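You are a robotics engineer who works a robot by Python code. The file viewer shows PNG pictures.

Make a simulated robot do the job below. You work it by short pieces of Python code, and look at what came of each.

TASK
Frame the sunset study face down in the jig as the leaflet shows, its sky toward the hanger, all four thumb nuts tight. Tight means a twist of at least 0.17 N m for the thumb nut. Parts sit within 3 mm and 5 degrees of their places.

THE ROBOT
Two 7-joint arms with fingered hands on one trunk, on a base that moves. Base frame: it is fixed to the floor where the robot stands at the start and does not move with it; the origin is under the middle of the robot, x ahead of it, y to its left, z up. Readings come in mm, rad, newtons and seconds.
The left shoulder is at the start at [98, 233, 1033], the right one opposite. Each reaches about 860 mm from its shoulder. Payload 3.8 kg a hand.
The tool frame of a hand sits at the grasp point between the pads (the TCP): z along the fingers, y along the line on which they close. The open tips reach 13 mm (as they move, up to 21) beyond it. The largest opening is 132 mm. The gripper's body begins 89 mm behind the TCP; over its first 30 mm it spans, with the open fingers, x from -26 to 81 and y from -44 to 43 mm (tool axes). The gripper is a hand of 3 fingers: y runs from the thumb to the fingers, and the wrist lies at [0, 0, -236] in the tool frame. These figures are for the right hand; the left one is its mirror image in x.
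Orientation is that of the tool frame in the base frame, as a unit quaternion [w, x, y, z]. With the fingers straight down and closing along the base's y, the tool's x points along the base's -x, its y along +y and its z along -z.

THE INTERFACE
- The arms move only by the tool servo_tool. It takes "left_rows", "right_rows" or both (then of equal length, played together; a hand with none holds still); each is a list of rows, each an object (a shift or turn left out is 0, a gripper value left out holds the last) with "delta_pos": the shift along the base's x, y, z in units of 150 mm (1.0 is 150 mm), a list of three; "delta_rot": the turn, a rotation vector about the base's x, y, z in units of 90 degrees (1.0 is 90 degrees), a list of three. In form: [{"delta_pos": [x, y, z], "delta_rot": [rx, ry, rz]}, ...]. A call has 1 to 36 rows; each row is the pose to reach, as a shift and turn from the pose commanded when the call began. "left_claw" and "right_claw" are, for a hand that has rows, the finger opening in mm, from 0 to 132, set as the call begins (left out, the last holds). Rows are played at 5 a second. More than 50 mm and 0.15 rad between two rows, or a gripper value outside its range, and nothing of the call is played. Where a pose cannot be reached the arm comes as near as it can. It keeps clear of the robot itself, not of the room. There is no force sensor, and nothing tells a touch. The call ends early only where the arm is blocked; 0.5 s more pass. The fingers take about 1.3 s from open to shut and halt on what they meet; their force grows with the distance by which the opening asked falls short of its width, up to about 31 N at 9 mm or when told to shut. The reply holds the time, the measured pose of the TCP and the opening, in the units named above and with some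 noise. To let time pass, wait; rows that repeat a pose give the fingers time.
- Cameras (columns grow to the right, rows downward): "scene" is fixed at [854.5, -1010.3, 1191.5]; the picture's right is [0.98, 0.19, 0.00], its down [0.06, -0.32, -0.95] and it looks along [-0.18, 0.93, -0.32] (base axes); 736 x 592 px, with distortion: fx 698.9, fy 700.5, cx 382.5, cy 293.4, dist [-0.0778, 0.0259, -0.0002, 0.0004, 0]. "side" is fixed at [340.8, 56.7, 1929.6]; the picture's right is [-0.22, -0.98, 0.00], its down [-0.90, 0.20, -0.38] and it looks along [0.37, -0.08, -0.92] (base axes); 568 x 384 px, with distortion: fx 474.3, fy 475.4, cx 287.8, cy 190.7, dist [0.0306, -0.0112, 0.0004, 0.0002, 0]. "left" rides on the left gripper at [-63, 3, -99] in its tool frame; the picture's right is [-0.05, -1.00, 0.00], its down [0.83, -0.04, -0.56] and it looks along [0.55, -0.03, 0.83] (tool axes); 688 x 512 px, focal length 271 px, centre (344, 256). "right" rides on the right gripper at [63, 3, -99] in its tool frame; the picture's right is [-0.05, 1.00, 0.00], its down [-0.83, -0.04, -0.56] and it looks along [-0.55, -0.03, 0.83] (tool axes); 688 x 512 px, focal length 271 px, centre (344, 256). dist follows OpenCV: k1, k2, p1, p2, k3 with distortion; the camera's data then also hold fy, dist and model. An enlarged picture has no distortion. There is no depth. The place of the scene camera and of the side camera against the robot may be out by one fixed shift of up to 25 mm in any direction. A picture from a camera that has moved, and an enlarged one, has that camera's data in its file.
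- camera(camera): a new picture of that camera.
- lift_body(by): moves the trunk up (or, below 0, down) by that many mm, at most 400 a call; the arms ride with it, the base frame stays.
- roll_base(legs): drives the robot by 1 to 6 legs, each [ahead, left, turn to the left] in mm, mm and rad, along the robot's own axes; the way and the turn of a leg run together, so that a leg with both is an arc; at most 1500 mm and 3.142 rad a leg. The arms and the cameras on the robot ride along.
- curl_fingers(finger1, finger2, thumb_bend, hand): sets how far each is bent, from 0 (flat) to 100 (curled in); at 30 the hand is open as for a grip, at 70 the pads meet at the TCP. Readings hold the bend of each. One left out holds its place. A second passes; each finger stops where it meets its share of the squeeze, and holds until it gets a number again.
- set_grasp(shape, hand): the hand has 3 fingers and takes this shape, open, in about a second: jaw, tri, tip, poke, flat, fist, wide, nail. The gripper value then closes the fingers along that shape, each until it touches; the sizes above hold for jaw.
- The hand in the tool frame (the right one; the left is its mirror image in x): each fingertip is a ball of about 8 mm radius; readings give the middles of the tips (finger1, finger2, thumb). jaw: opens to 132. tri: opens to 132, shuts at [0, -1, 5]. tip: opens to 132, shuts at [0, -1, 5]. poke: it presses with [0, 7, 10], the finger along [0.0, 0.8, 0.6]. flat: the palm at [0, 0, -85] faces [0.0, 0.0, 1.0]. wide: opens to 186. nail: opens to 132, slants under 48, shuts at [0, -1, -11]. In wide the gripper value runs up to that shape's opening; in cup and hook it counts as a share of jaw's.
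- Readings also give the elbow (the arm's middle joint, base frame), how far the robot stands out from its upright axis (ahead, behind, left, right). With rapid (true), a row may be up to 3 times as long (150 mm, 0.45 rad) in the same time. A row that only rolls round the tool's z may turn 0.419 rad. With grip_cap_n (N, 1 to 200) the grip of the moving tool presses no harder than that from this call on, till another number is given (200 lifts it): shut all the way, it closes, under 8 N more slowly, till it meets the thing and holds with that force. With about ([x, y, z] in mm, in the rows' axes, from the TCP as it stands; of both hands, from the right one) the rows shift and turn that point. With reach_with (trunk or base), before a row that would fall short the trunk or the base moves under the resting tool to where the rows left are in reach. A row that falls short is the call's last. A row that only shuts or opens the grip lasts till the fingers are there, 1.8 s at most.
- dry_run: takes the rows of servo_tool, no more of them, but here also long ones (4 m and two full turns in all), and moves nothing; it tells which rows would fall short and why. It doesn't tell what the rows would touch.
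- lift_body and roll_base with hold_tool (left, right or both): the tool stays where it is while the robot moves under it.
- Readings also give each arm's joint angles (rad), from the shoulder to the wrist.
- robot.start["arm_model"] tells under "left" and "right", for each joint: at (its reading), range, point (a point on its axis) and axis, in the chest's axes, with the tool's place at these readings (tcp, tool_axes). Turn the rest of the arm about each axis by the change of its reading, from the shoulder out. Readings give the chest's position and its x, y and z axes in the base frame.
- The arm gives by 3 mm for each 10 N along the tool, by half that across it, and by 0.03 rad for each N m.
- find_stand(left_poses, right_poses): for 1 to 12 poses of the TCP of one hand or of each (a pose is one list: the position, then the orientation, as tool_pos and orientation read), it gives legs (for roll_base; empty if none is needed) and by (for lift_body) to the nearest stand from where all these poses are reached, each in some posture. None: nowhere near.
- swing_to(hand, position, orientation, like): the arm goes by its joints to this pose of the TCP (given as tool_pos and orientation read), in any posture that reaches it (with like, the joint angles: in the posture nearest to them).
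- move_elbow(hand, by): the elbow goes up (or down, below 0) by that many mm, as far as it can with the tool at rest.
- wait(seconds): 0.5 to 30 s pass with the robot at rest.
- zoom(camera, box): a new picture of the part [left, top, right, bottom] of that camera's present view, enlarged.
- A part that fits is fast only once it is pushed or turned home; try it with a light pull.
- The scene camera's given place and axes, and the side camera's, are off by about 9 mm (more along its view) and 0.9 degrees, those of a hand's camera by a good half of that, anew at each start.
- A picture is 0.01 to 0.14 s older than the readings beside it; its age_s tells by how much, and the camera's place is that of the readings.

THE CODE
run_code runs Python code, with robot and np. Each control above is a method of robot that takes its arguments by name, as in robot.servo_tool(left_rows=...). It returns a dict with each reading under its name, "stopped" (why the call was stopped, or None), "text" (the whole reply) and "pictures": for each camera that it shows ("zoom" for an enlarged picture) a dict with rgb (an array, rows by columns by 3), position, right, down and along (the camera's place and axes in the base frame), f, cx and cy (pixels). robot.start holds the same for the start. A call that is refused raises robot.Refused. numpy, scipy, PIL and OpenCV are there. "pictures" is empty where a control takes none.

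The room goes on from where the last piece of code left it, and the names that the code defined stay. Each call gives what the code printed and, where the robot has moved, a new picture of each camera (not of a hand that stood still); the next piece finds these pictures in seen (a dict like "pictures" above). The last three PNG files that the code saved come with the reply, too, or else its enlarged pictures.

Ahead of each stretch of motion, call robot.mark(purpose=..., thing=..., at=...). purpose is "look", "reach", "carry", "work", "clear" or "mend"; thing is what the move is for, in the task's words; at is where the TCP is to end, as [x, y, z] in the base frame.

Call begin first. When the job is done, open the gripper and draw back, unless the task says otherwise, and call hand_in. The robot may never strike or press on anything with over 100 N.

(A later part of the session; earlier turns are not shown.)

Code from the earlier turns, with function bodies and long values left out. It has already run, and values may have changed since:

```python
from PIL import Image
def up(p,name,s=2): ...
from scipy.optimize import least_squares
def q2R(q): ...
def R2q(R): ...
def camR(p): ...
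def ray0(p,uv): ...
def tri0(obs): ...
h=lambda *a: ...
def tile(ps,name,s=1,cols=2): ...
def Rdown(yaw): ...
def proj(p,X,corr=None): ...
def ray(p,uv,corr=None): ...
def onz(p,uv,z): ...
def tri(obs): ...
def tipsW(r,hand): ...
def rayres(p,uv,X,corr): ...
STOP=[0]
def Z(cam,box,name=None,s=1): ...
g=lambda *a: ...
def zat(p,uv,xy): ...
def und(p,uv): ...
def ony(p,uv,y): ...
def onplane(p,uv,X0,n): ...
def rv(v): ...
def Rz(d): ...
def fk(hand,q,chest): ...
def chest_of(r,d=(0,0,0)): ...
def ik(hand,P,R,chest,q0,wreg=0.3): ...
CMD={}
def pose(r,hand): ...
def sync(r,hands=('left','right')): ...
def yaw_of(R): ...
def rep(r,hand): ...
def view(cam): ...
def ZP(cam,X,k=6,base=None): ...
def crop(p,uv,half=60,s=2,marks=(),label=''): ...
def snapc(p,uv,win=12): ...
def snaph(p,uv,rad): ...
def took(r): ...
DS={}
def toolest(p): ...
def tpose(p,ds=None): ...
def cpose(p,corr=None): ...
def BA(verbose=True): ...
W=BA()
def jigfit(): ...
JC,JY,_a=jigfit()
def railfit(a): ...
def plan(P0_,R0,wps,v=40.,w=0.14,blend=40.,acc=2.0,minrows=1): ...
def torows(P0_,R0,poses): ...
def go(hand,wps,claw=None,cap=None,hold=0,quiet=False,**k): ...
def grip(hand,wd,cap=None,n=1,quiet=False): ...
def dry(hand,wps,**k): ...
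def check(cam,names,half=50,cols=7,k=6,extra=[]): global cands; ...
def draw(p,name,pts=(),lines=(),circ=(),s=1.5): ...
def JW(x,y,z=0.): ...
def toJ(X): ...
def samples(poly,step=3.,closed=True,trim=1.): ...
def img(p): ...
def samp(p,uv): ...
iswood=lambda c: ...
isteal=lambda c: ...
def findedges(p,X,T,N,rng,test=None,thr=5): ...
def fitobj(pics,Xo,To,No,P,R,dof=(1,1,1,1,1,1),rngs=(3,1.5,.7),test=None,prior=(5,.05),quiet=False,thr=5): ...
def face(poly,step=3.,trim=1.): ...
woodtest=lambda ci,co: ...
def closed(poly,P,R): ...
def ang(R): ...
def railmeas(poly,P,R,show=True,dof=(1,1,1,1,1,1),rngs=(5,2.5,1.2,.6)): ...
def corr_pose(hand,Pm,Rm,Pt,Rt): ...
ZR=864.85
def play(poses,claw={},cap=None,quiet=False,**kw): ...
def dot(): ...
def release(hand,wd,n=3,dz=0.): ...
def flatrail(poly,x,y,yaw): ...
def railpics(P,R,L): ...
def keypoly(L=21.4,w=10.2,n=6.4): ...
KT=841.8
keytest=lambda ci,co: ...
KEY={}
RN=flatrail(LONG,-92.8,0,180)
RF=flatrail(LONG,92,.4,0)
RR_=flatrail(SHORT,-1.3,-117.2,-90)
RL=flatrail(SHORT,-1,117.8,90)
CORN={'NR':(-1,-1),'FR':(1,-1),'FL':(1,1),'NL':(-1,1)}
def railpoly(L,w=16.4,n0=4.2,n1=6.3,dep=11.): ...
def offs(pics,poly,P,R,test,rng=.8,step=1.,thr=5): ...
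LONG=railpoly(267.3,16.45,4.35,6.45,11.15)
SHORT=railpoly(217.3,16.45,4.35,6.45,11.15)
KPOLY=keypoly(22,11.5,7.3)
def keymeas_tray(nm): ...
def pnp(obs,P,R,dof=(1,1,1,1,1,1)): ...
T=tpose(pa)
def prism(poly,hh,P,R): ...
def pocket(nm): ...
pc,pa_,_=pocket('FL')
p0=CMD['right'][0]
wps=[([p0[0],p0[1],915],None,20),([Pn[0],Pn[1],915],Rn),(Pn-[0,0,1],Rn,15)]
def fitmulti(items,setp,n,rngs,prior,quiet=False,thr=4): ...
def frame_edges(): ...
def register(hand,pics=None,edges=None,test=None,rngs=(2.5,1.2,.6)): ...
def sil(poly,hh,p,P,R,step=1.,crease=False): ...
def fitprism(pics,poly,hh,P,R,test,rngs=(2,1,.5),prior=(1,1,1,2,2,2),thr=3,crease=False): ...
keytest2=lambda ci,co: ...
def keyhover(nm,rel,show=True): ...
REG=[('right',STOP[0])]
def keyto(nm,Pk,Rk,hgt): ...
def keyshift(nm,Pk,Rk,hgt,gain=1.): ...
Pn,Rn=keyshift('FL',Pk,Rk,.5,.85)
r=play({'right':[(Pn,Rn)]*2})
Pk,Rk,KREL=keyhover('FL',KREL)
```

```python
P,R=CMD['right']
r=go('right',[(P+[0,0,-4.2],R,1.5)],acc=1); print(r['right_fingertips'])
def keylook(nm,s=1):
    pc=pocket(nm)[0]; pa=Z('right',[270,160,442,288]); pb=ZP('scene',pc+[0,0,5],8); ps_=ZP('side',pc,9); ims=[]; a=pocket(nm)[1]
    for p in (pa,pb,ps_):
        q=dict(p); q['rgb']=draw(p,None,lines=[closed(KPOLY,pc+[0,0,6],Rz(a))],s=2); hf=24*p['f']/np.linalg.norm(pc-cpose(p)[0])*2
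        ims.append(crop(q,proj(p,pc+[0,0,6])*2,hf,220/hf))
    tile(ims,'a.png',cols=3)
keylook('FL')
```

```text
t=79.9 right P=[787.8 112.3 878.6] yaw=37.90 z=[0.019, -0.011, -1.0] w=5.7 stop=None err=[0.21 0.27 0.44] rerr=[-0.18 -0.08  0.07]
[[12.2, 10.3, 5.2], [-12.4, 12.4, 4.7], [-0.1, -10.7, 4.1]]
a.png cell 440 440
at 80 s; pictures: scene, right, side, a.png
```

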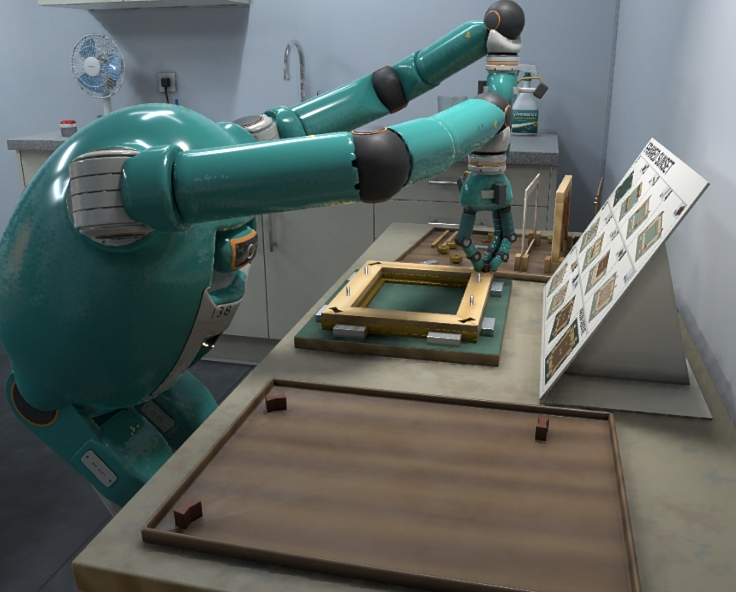

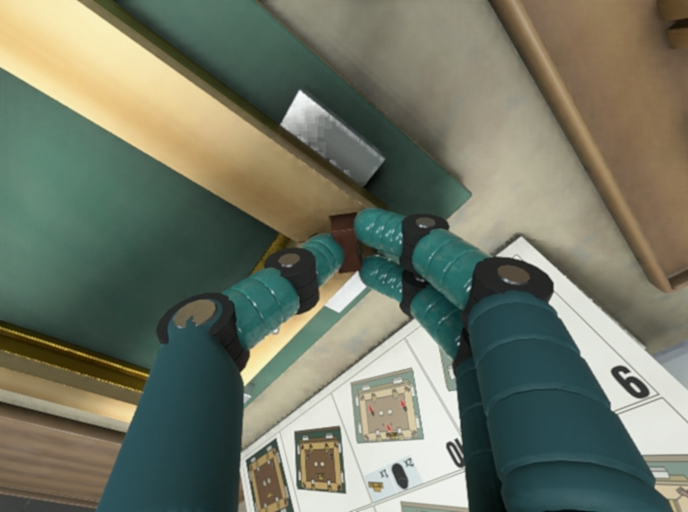

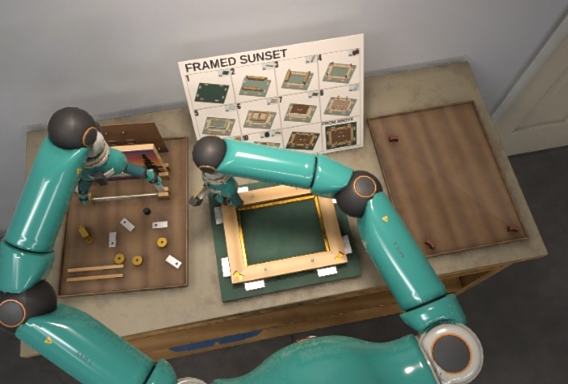

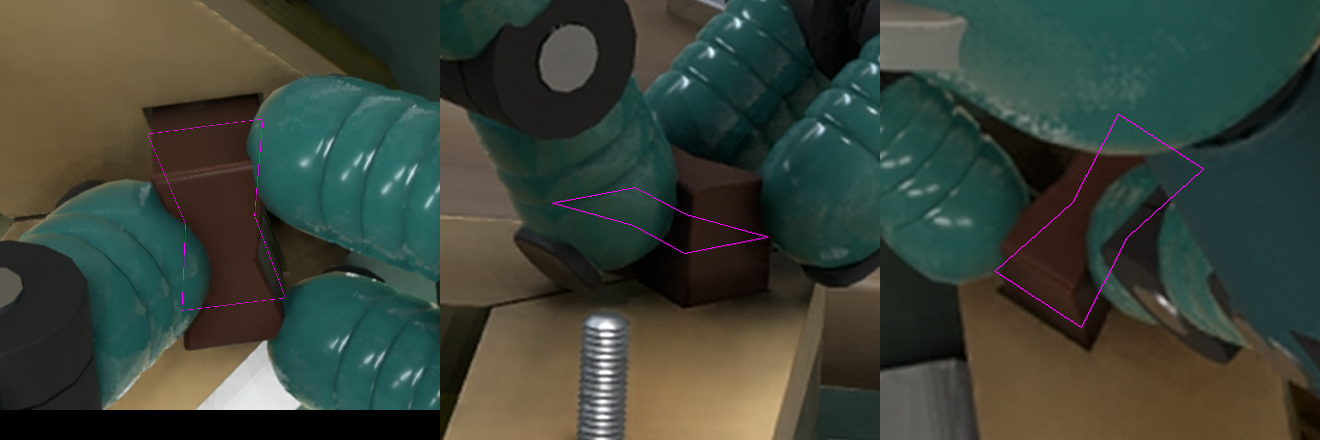

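```python
P,R=CMD['right']; play({'right':[(P+[0,0,-1],R)]},quiet=True)
robot.mark(purpose='clear',thing='butterfly key',at=[float(a) for a in P])
r=release('right',17); rep(r,'right'); keylook('FL')
```

```text
open 17.5
t=82.0 right P=[787.2 111.7 878. ] yaw=37.79 z=[0.014, -0.013, -1.0] w=17.5 stop=None err=[-0.39 -0.33  0.84] rerr=[-0.29  0.23 -0.04]
a.png cell 440 440
at 82 s; pictures: scene, right, side, a.png
```

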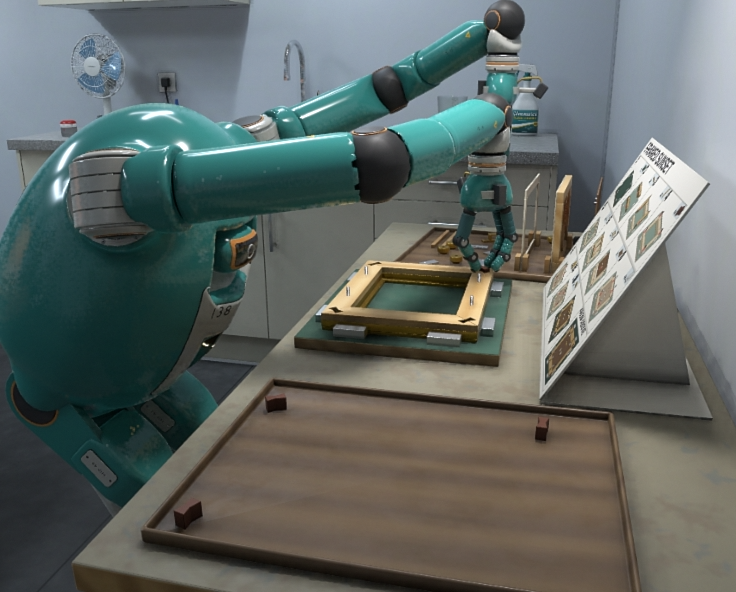

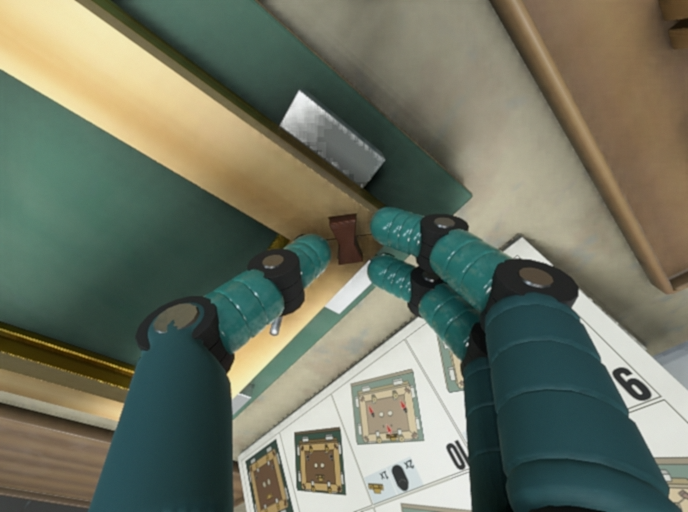

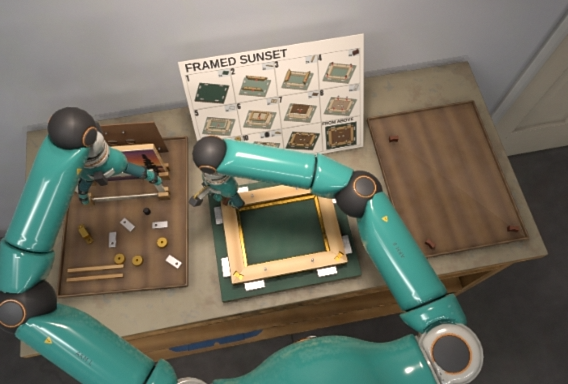

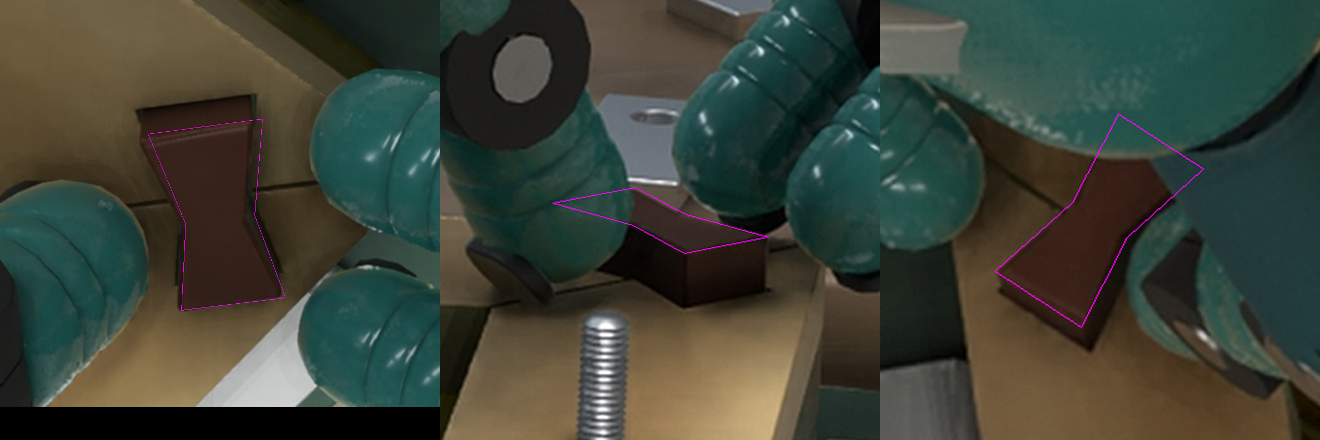

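```python
def keyreach(nm,yaw,up_=915):
    P,R=CMD['right']; c,a=KEY[nm]; y=a+90+180*round((yaw-a-90)/180); RK=Rdown(y); u=RK[:,1]; t=c+1.1*u+[.5,0,0]
    wps=[([P[0],P[1],up_],None,25),([t[0],t[1],up_-10],RK),([t[0],t[1],865],RK,22),([t[0],t[1],845.4],RK,10)]
    dry('right',wps,blend=25)
    robot.mark(purpose='reach',thing='butterfly key',at=[float(t[0]),float(t[1]),845])
    r=go('right',wps,blend=25); print(r['right_fingertips'])
    return keymeas_tray(nm)
kt=keyreach('K1',-58)
```

```text
20 every row is in reach
right fingertips at the last pose, as now bent (base frame): [[606.0, -353.0, 840.0], [585.0, -365.0, 840.0], [578.0, -331.0, 841.0]]
t=86.2 right P=[ 587.6 -345.4  844.4] yaw=-58.79 z=[-0.004, -0.001, -1.0] w=15.9 stop=None err=[ 1.03 -0.17 -1.  ] rerr=[-0.06  0.22 -0.16]
[[12.6, 17.3, 5.8], [-12.5, 15.9, 4.9], [0.0, -17.9, 5.4]]
fit right:65/0.13
key [ 584.7  -344.55  841.8 ] -148.7715551733119 in tool [-1.78 -2.74  3.34] rel yaw 0.017665590676102738
at 86 s; pictures: scene, right, side, a.png
```

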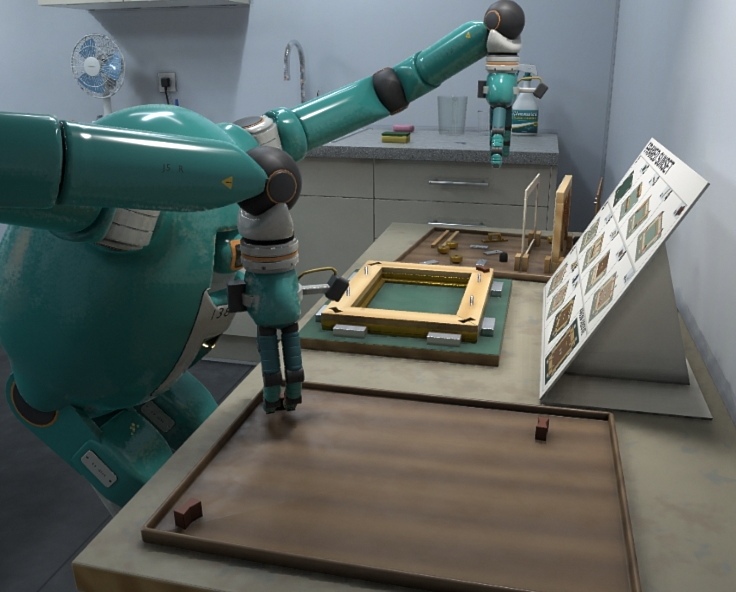

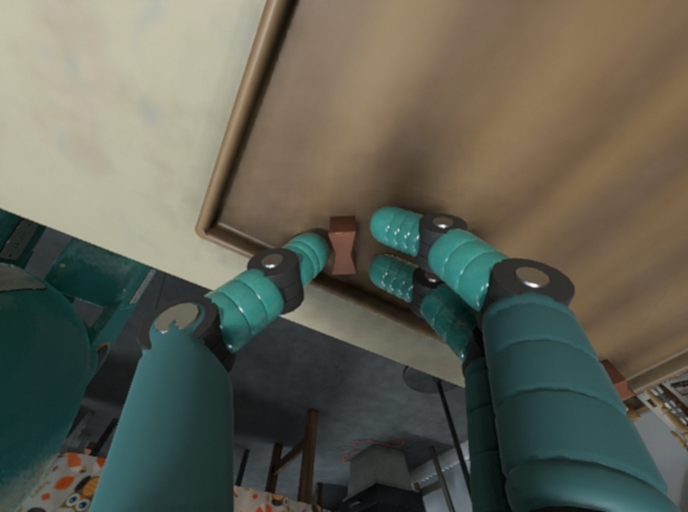

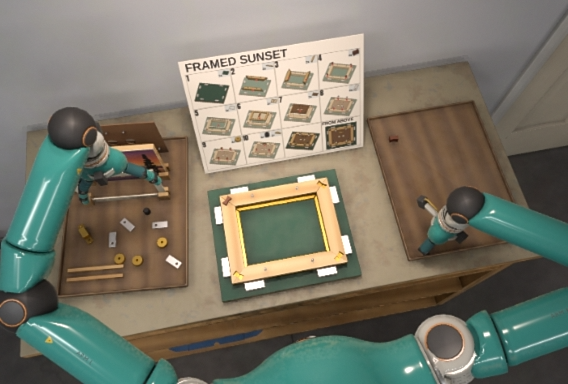

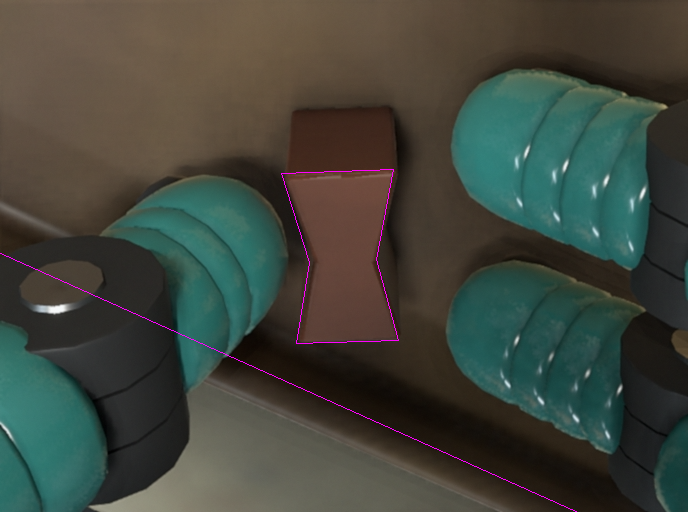

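```python
def keypick(kt,aim=(.7,-1.2)):
    P,R=CMD['right']; d=R@np.array([kt[0]-aim[0],kt[1]-aim[1],0])
    if np.linalg.norm(d)>.9: play({'right':[(P+d,R)]*2},quiet=True)
    return grip('right',0,cap=10)
def keyinhand(nm):
    pa=Z('right',[270,160,442,288]); T=tpose(pa); pb=ZP('scene',KEY[nm][0],8)
    P=T[0]+T[1]@[.7,-.6,0]; P[2]=KT+.3; R=Rz(yaw_of(T[1])+90)
    P,R=fitprism([pa],KPOLY,16,P,R,lambda a,b:bool(a[0]>a[1]*1.3) and not isteal(b),prior=(1,1,.2,1,1,5))
    rel=((P-T[0])@T[1],T[1].T@R); print('rel',rel[0],ang(R)-[yaw_of(T[1])+90,0,0]); draw(pa,'b.png',lines=prism(KPOLY,16,P,R),s=.8); return P,R,rel
def keycarry(nm,Pk,Rk,yaw,hgt=4.5):
    pc,a,_=pocket(nm); a=a+180*round((yaw+90-a)/180)
    Pn,Rn=corr_pose('right',Pk,Rk,pc+[0,0,16+hgt],Rz(a)); p0=CMD['right'][0]; Pn=Pn-[0,0,1]
    wps=[([p0[0],p0[1],915],None,20),([Pn[0],Pn[1],915],Rn),(Pn,Rn,15)]
    dry('right',wps,blend=25)
    robot.mark(purpose='carry',thing='butterfly key',at=[float(Pn[0]),float(Pn[1]),878])
    r=go('right',wps,blend=25); print(r['right_fingertips'])
r=keypick(kt); Pk,Rk,KREL=keyinhand('K1')
if 4<r['right_grip_width']<10:
    keycarry('NL',Pk,Rk,-46); Pk,Rk,KREL=keyhover('NL',KREL); REG.append(('right',STOP[0]))
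```

```text
t=87.8 right P=[ 584.2 -343.6  844.5] yaw=-58.79 z=[-0.002, -0.001, -1.0] w=7.1 stop=None err=[ 0.55  1.6  -0.9 ] rerr=[-0.03  0.11 -0.16]
  tips [[11.5, 9.9, 5.3], [-12.6, 12.1, 6.1], [-0.3, -11.2, 4.5]] [69.0, 68.0, 68.0]
fit right:72/0.12 x [-1.04  0.42  0.11  4.58  0.18  1.81]
rel [-0.14 -1.17  3.24] [ 1.01  0.13 -2.62]
19 every row is in reach
right fingertips at the last pose, as now bent (base frame): [[618.0, 117.0, 882.0], [602.0, 99.0, 883.0], [595.0, 124.0, 883.0]]
t=91.9 right P=[603.1 116.9 886.9] yaw=-47.52 z=[0.009, -0.046, -0.999] w=6.1 stop=None err=[ 0.87  0.53 -0.72] rerr=[-0.07  0.1  -0.13]
[[11.5, 9.9, 5.3], [-12.6, 12.1, 6.1], [-0.3, -11.2, 4.5]]
fit right:3/0.01 right:53/0.01 right:11/0.03 x [ 0.    0.61  1.03 -0.   -0.01 -0.01]
fit right:40/0.09 scene:39/0.05 x [ 1.59  1.1   1.58  0.11 -0.35  1.7 ]
bottom vs pocket (long, across, up) [ 2.4  -0.44  4.96] yaw 1.0290289539740058 tilt [-0.16  0.07]
a.png cell 540 540
at 92 s; pictures: scene, right, side, b.png, a.png
```

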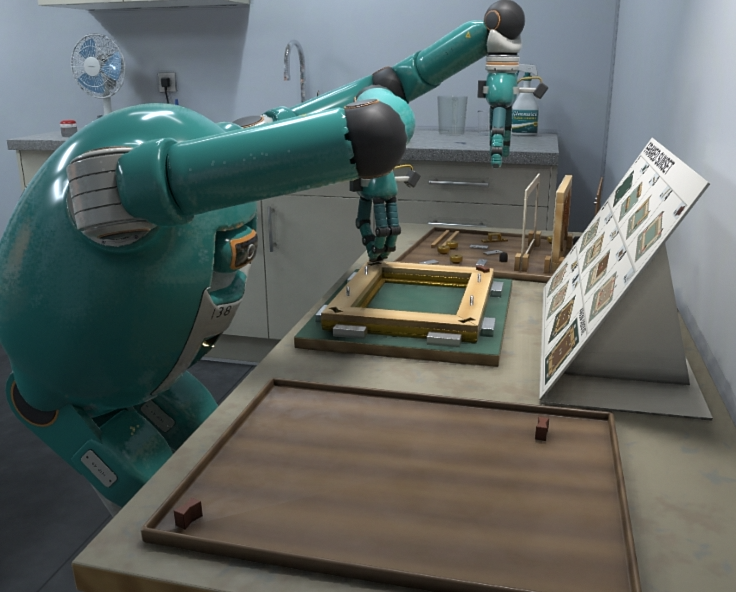

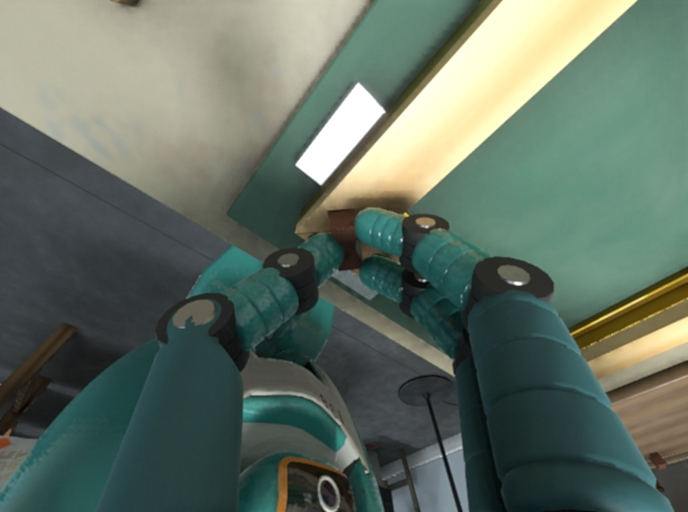

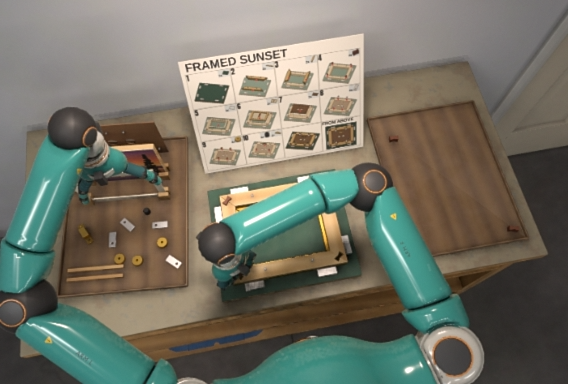

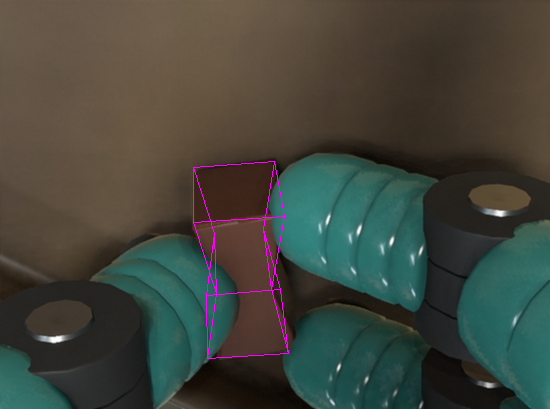

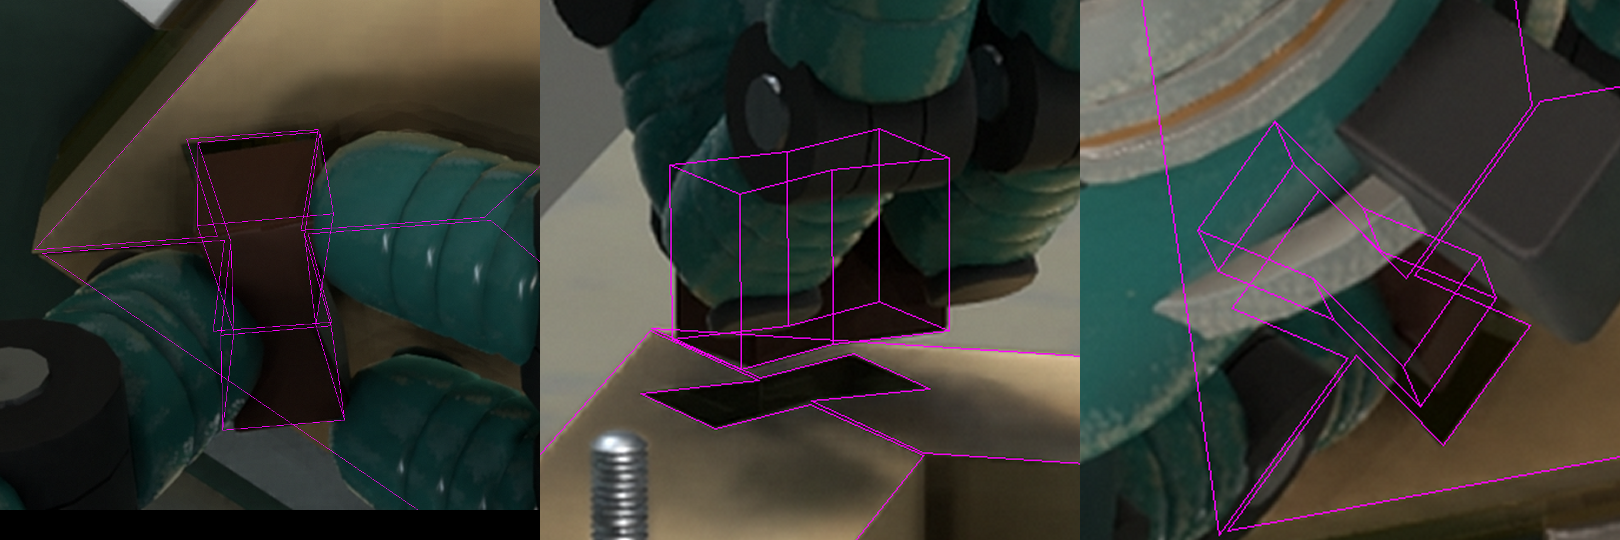

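```python
def block_edges():
    out=[]
    for n in ('N1','N2','F1','F2','R1','R2','L1','L2'):
        a,b=toJ(W[n+'a']),toJ(W[n+'b']); m=(a+b)/2
        if n[0] in 'NF': inn=np.array([-np.sign(m[0]),0,0]); t=np.array([0,1.,0]); m=np.array([np.sign(m[0])*127.3,np.sign(m[1])*85,850.8])
        else: inn=np.array([0,-np.sign(m[1]),0]); t=np.array([1.,0,0]); m=np.array([np.sign(m[0])*65,np.sign(m[1])*152.15,850.8])
        a,b=m-22*t,m+22*t
        for s,e,N in ((a,b,inn),(a,a+13*inn,t),(b,b+13*inn,-t)):
            X,T=samples(np.array([s,e]),2.,False,1.); out.append((X@Rz(JY).T+[JC[0],JC[1],0],T@Rz(JY).T,np.tile(Rz(JY)@N,(len(X),1))))
    return [np.vstack([o[k] for o in out]) for k in range(3)]
BLK=block_edges()
iswood2=lambda c:(c[0]>c[1]*1.04)and(c[1]>c[2]*1.12)and(c[0]>70)
isgrey=lambda c:(c.max()-c.min()<0.2*c.max())and c.max()>90
def register(hand,pics=None,rngs=(2.5,1.2,.6),more=[]):
    pics=pics or [Z(hand,[0,0,344,256]),Z(hand,[344,0,688,256]),Z(hand,[0,256,344,512]),Z(hand,[344,256,688,512]),Z(hand,[258,150,430,278])]
    key=(hand,STOP[0]); toolest(pics[0]); E=frame_edges()
    def setp(x): DS[key]=np.concatenate([x[:3],x[3:]/100]); return np.zeros(3),np.eye(3)
    it=[(p,*E,lambda a,b:iswood2(a) and not isteal(b) and a.sum()>b.sum()) for p in pics]+[(p,*BLK,lambda a,b:isgrey(a) and a.sum()>b.sum()+40) for p in pics]+[(p,*m) for p in pics for m in more]
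    fitmulti(lambda P,R:it,setp,6,rngs,np.array([.5,.5,.5,.06,.06,.06]))
    return pics
iskey=lambda c: c[0]>c[1]*1.25 and c[2]>c[1]*.68 and c[0]<170
keytest2=lambda ci,co: bool(iskey(ci)) and not isteal(co) and not (iskey(co) and co.sum()<ci.sum()*1.5)
pa=Z('right',[270,160,442,288]); Pk,Rk,KREL=keyhover('NL',KREL)
```

```text
fit right:8/0.04 right:55/0.03 right:36/0.09 right:24/0.05 right:22/0.07 right:9/0.50 right:4/0.08 right:14/0.06 right:10/0.11 x [ 0.49  0.58  1.18 -0.02 -0.01  0.08]
fit right:49/0.10 scene:12/0.05 x [-0.36 -0.1  -0.13  1.06  0.08 -0.42]
bottom vs pocket (long, across, up) [ 2.46 -0.55  4.97] yaw 0.8400934005913001 tilt [-0.11 -0.53]
a.png cell 540 540
at 92 s; pictures: a.png
```

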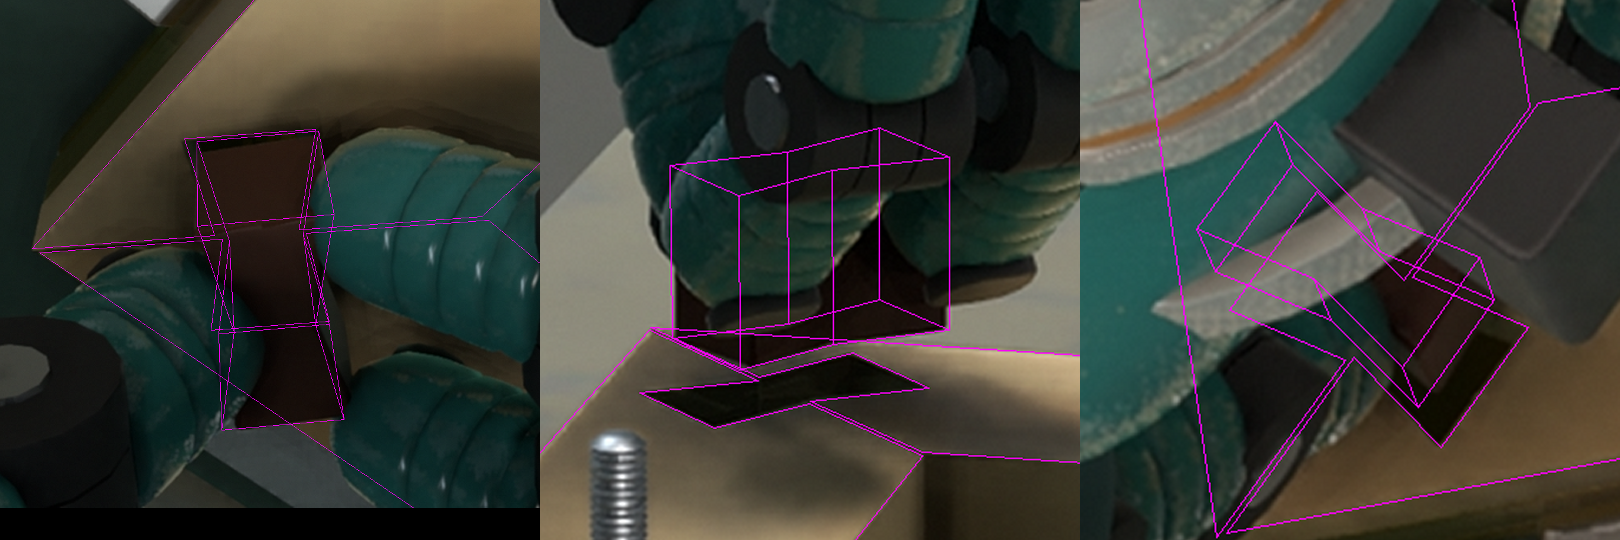

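```python
Pn,Rn=keyshift('NL',Pk,Rk,1.2,.9)
r=go('right',[(Pn,Rn,3)],acc=1)
Pk,Rk,KREL=keyhover('NL',KREL); REG.append(('right',STOP[0]))
```

```text
t=92.8 right P=[599.9 117.2 883.7] yaw=-47.52 z=[0.009, -0.046, -0.999] w=6.1 stop=None err=[-0.38  2.   -0.14] rerr=[-0.07  0.1  -0.13]
fit right:11/0.03 right:56/0.01 right:32/0.10 right:16/0.03 right:21/0.09 right:11/0.39 right:4/0.06 right:13/0.03 right:9/0.24 x [ 1.04  0.81 -0.24 -0.02  0.02  0.07]
fit right:40/0.13 scene:8/0.21 x [ 0.02  0.01 -0.11 -0.52  0.26  0.97]
bottom vs pocket (long, across, up) [0.34 0.71 1.17] yaw 1.341746366371268 tilt [ 0.04 -0.27]
a.png cell 540 540
at 93 s; pictures: scene, right, side, a.png
```

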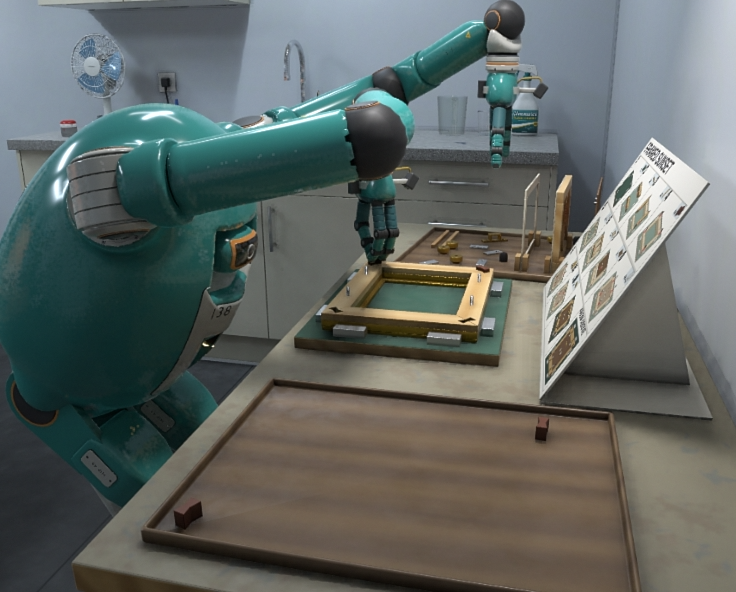

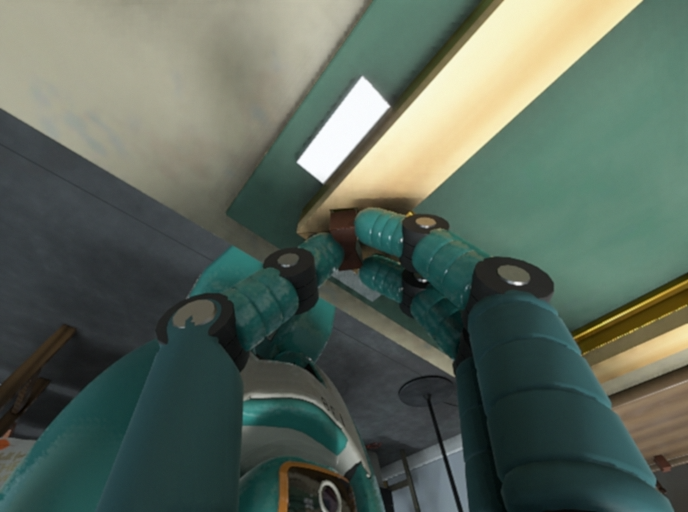

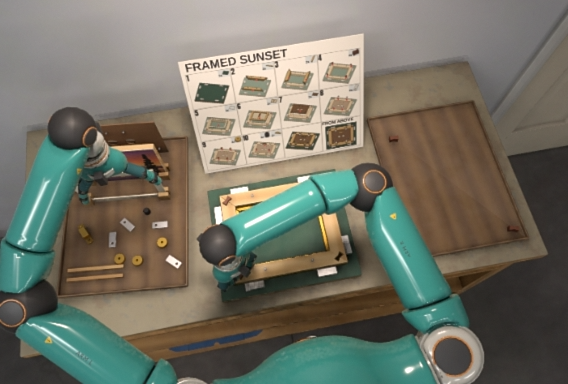

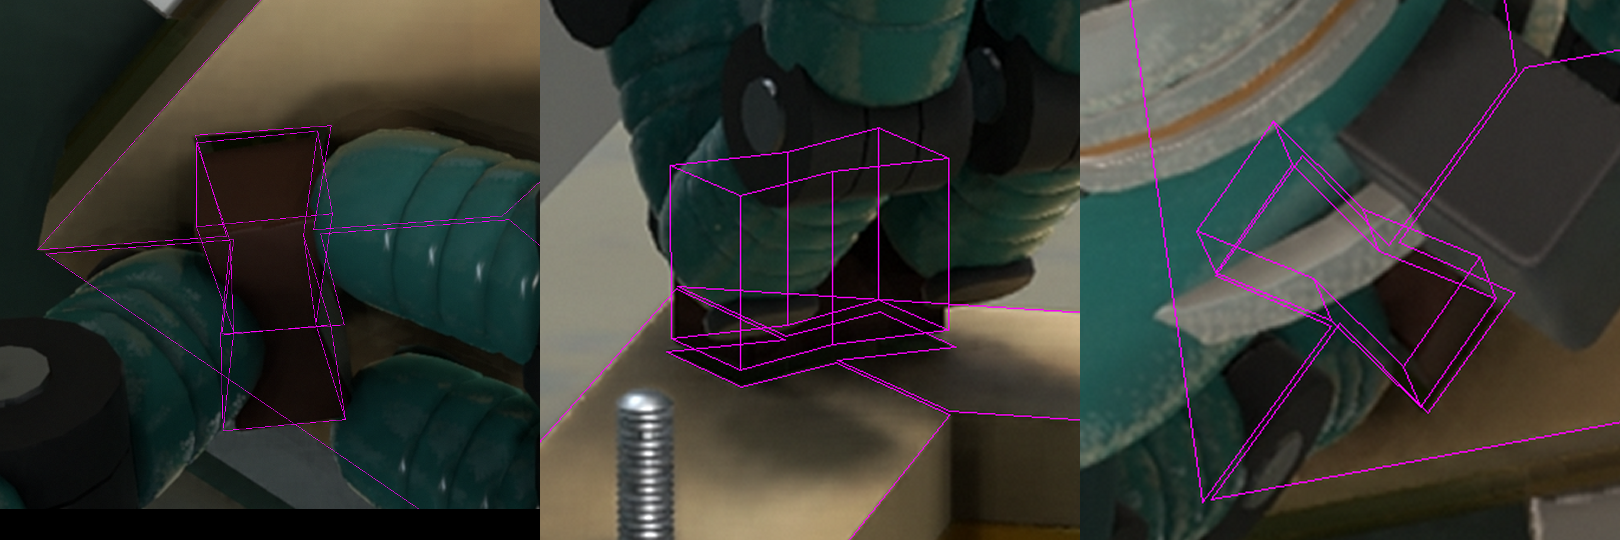

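```python
def keyinsert(nm,Pk,Rk,depth=3.8):
    pc,a,_=pocket(nm); hb=(Pk+Rk@[0,0,-16])[2]-ZR; Pn,Rn=keyshift(nm,Pk,Rk,min(hb,.8),.9); Rn=Rz(-.8*((ang(Rk)[0]-a+90)%180-90))@Rn; z0=min(hb,.8)
    ps=[(Pn,Rn),(Pn,Rn)]+[(Pn-[0,0,d],Rn) for d in np.linspace(0,z0+depth,5)[1:]]
    r=play({'right':ps}); print(r['right_fingertips']); keylook(nm)
keyinsert('NL',Pk,Rk)
```

```text
t=94.2 right P=[599.6 116.2 881.6] yaw=-48.39 z=[0.01, -0.048, -0.999] w=6.3 stop=None err=[-0.9   1.68  2.73] rerr=[-0.17  0.04  0.07]
[[11.5, 9.9, 5.3], [-12.6, 12.1, 6.1], [0.1, -9.6, 4.3]]
a.png cell 440 440
at 94 s; pictures: scene, side, a.png
```

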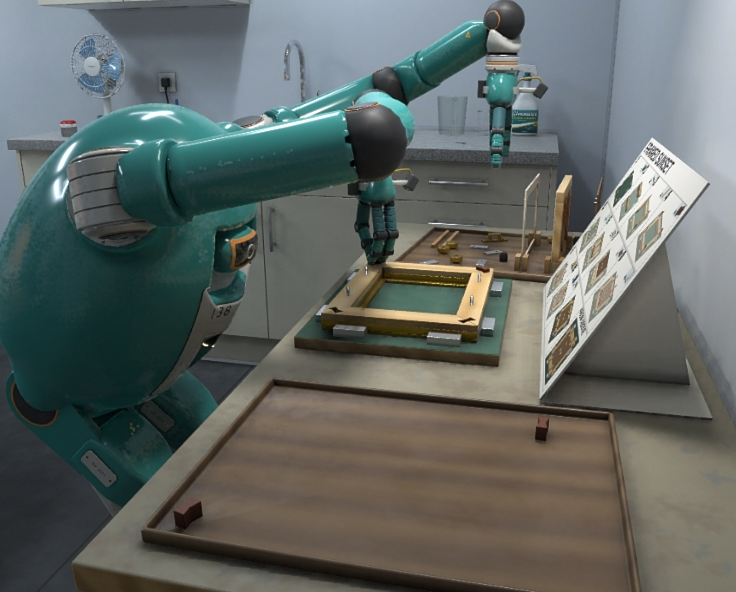

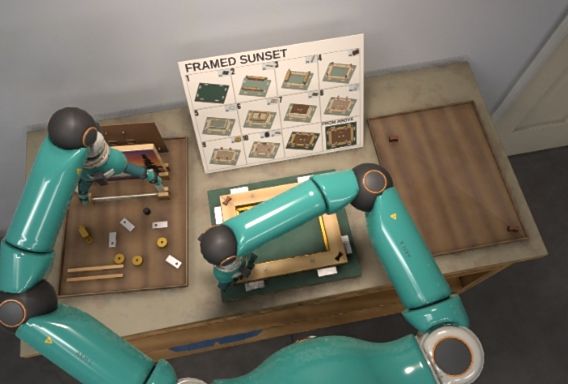

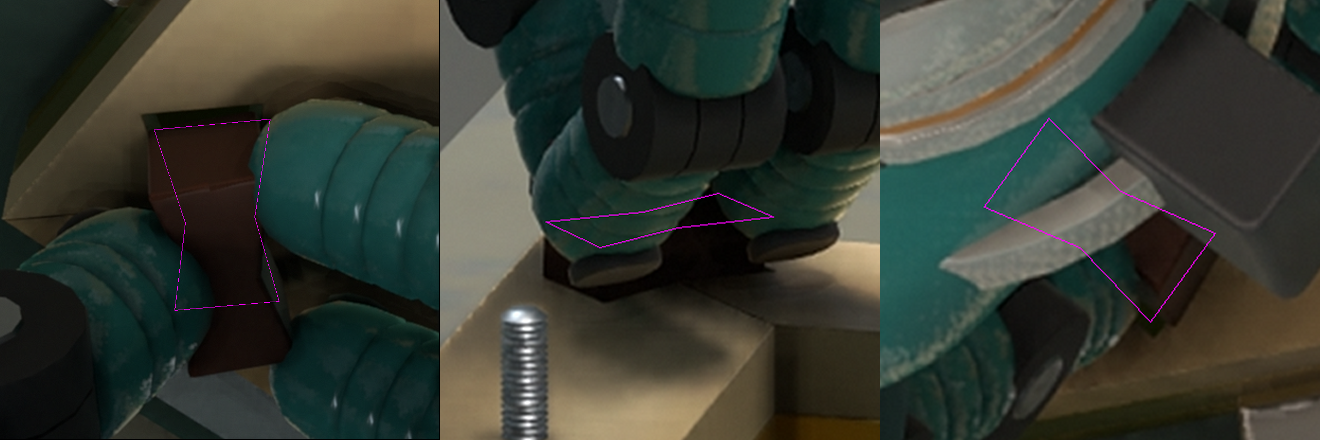

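```python
Pk,Rk,KREL2=keyhover('NL',KREL)
def enh(p,X,mm,name,gam=.55,size=800):
    hf=mm*p['f']/np.linalg.norm(np.array(X)-cpose(p)[0]); c=crop(p,proj(p,X),hf,size/2/hf); c=(255*(c/255.)**gam).astype(np.uint8)
    if name: Image.fromarray(c).save(name)
    return c
pc=pocket('NL')[0]
tile([enh(ZP('right',pc,6),pc+[0,0,6],18,None,size=700),enh(ZP('scene',pc,10),pc,18,None,size=700)],'b.png')
```

```text
fit right:11/0.10 right:51/0.04 right:28/0.07 right:23/0.11 right:22/0.17 right:10/0.51 right:4/0.04 right:16/0.02 right:9/0.24 x [ 1.38  0.77  0.28 -0.02 -0.   -0.03]
fit right:26/0.05 scene:6/0.04 x [ 0.36 -0.22  1.19  0.04  0.5   4.9 ]
bottom vs pocket (long, across, up) [-0.03 -0.11 -0.19] yaw 3.252567023889668 tilt [ 0.26 -0.3 ]
a.png cell 540 540
b.png cell 700 700
at 94 s; pictures: a.png, b.png
```

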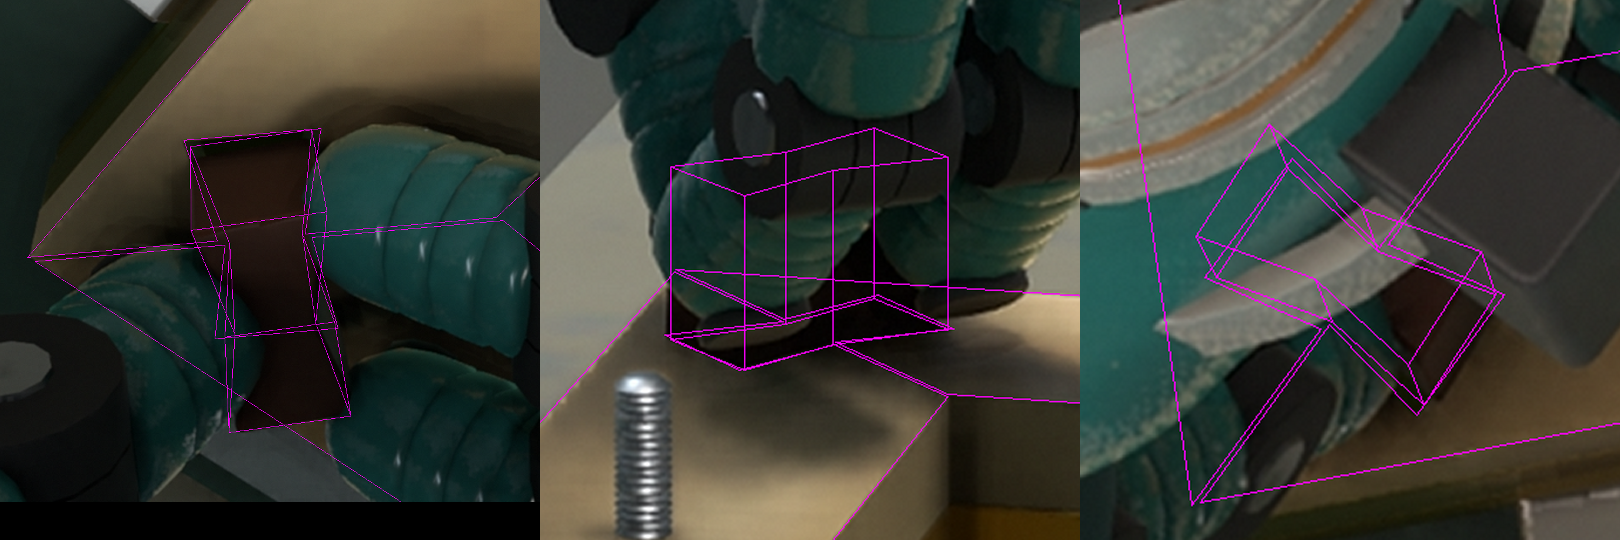

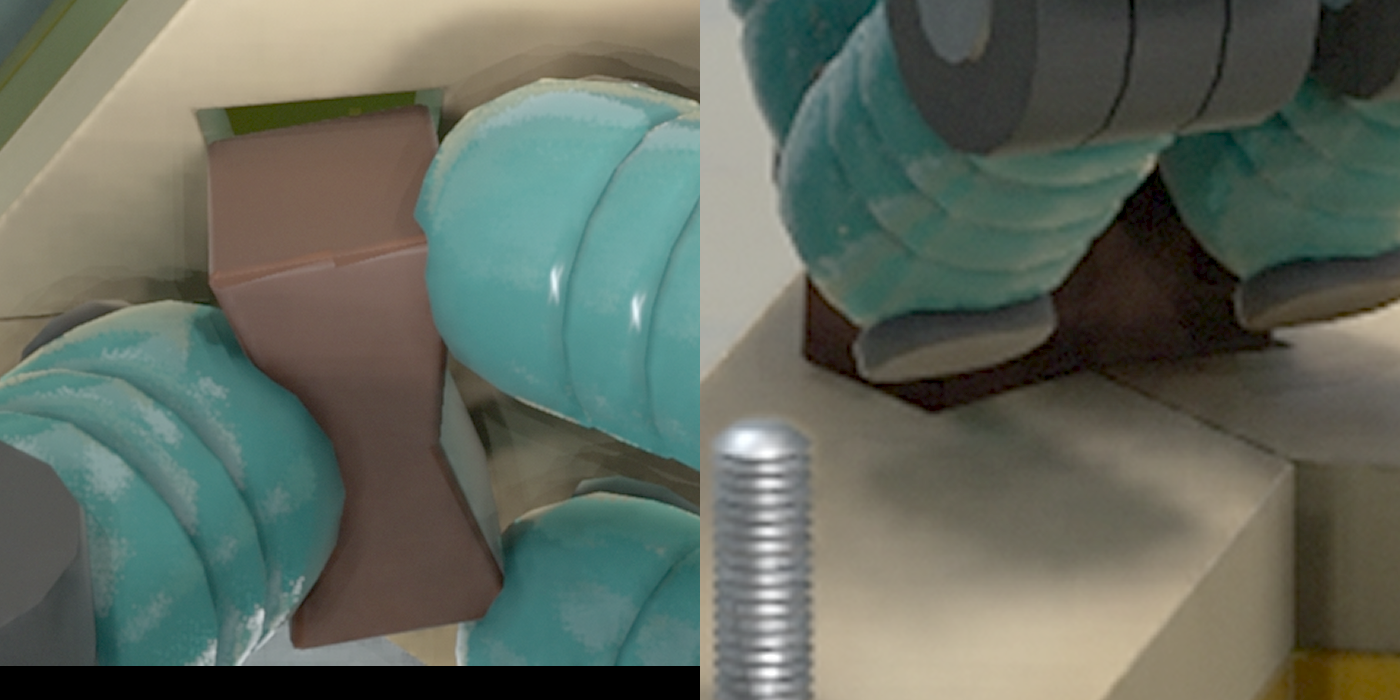

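```python
robot.mark(purpose='mend',thing='butterfly key',at=[600,116,878])
P,R=CMD['right']; u=R[:,0]; Rn=Rz(-4.3)@R; P1=P+.25*u
ps=[(P+[0,0,2.6],R),(P1+[0,0,2.8],Rz(-2.2)@R),(P1+[0,0,2.8],Rn),(P1+[0,0,2.],Rn),(P1+[0,0,1.],Rn),(P1+[0,0,.3],Rn)]
r=play({'right':ps}); print(r['right_fingertips'])
def look2(pc,hand='right',mm=18,size=560,name='b.png'):
    tile([enh(ZP(hand,pc,5),pc+[0,0,4],mm,None,size=size),enh(ZP('scene',pc,8),pc,mm,None,size=size),enh(ZP('side',pc,8),pc,mm,None,size=size)],name,cols=3)
look2(pc)
```

```text
t=95.5 right P=[599.7 116.  881.5] yaw=-52.63 z=[0.005, -0.045, -0.999] w=5.4 stop=None err=[-0.99  1.31  2.34] rerr=[0.02 0.14 0.13]
[[11.5, 9.9, 5.3], [-12.6, 12.1, 6.1], [0.1, -9.6, 4.3]]
b.png cell 560 560
at 96 s; pictures: scene, right, side, b.png
```

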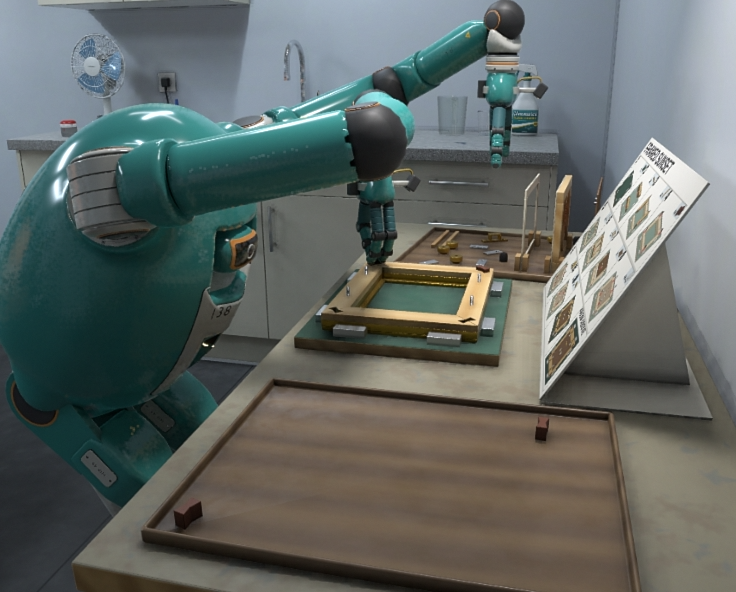

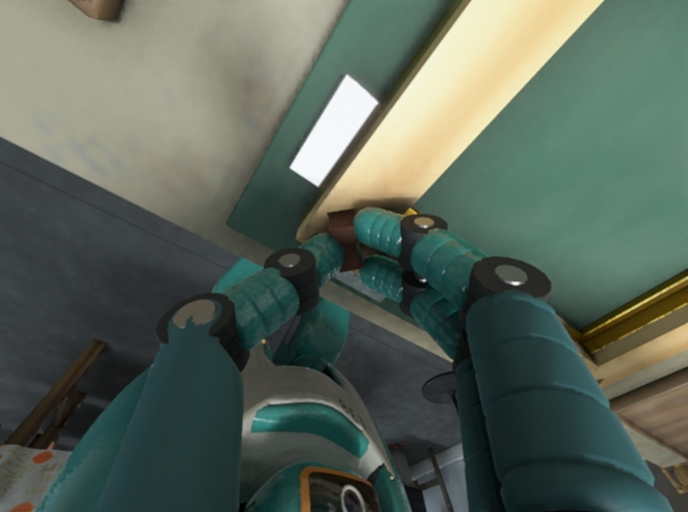

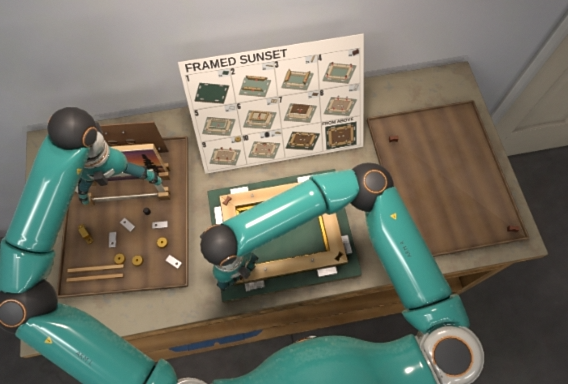

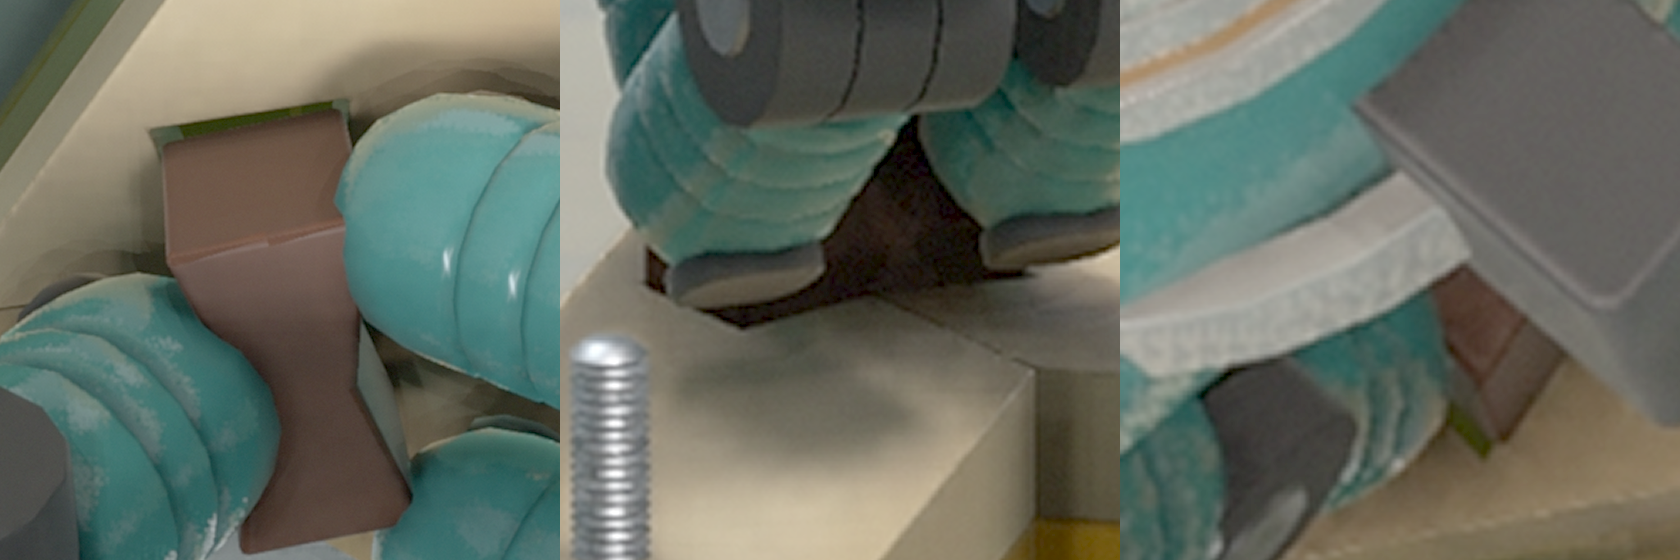

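```python
P,R=CMD['right']; Rf_=Rdown(yaw_of(R)); u=Rf_[:,0]; v=Rf_[:,1]; Rn=Rz(-.8)@R
ps=[(P+[0,0,2.2],R),(P+.4*u-.3*v+[0,0,2.2],Rn),(P+.8*u-.6*v+[0,0,2.],Rn),(P+.8*u-.6*v+[0,0,1.2],Rn),(P+.6*u-.5*v+[0,0,.4],Rn)]
r=play({'right':ps}); print(r['right_fingertips']); look2(pc)
```

```text
t=96.7 right P=[601.3 115.8 879.9] yaw=-53.61 z=[0.003, -0.047, -0.999] w=5.5 stop=None err=[0.44 0.35 0.34] rerr=[-0.12  0.19 -0.05]
[[11.5, 9.9, 5.3], [-12.3, 11.1, 4.9], [-0.8, -11.5, 3.9]]
b.png cell 560 560
at 97 s; pictures: scene, side, b.png
```

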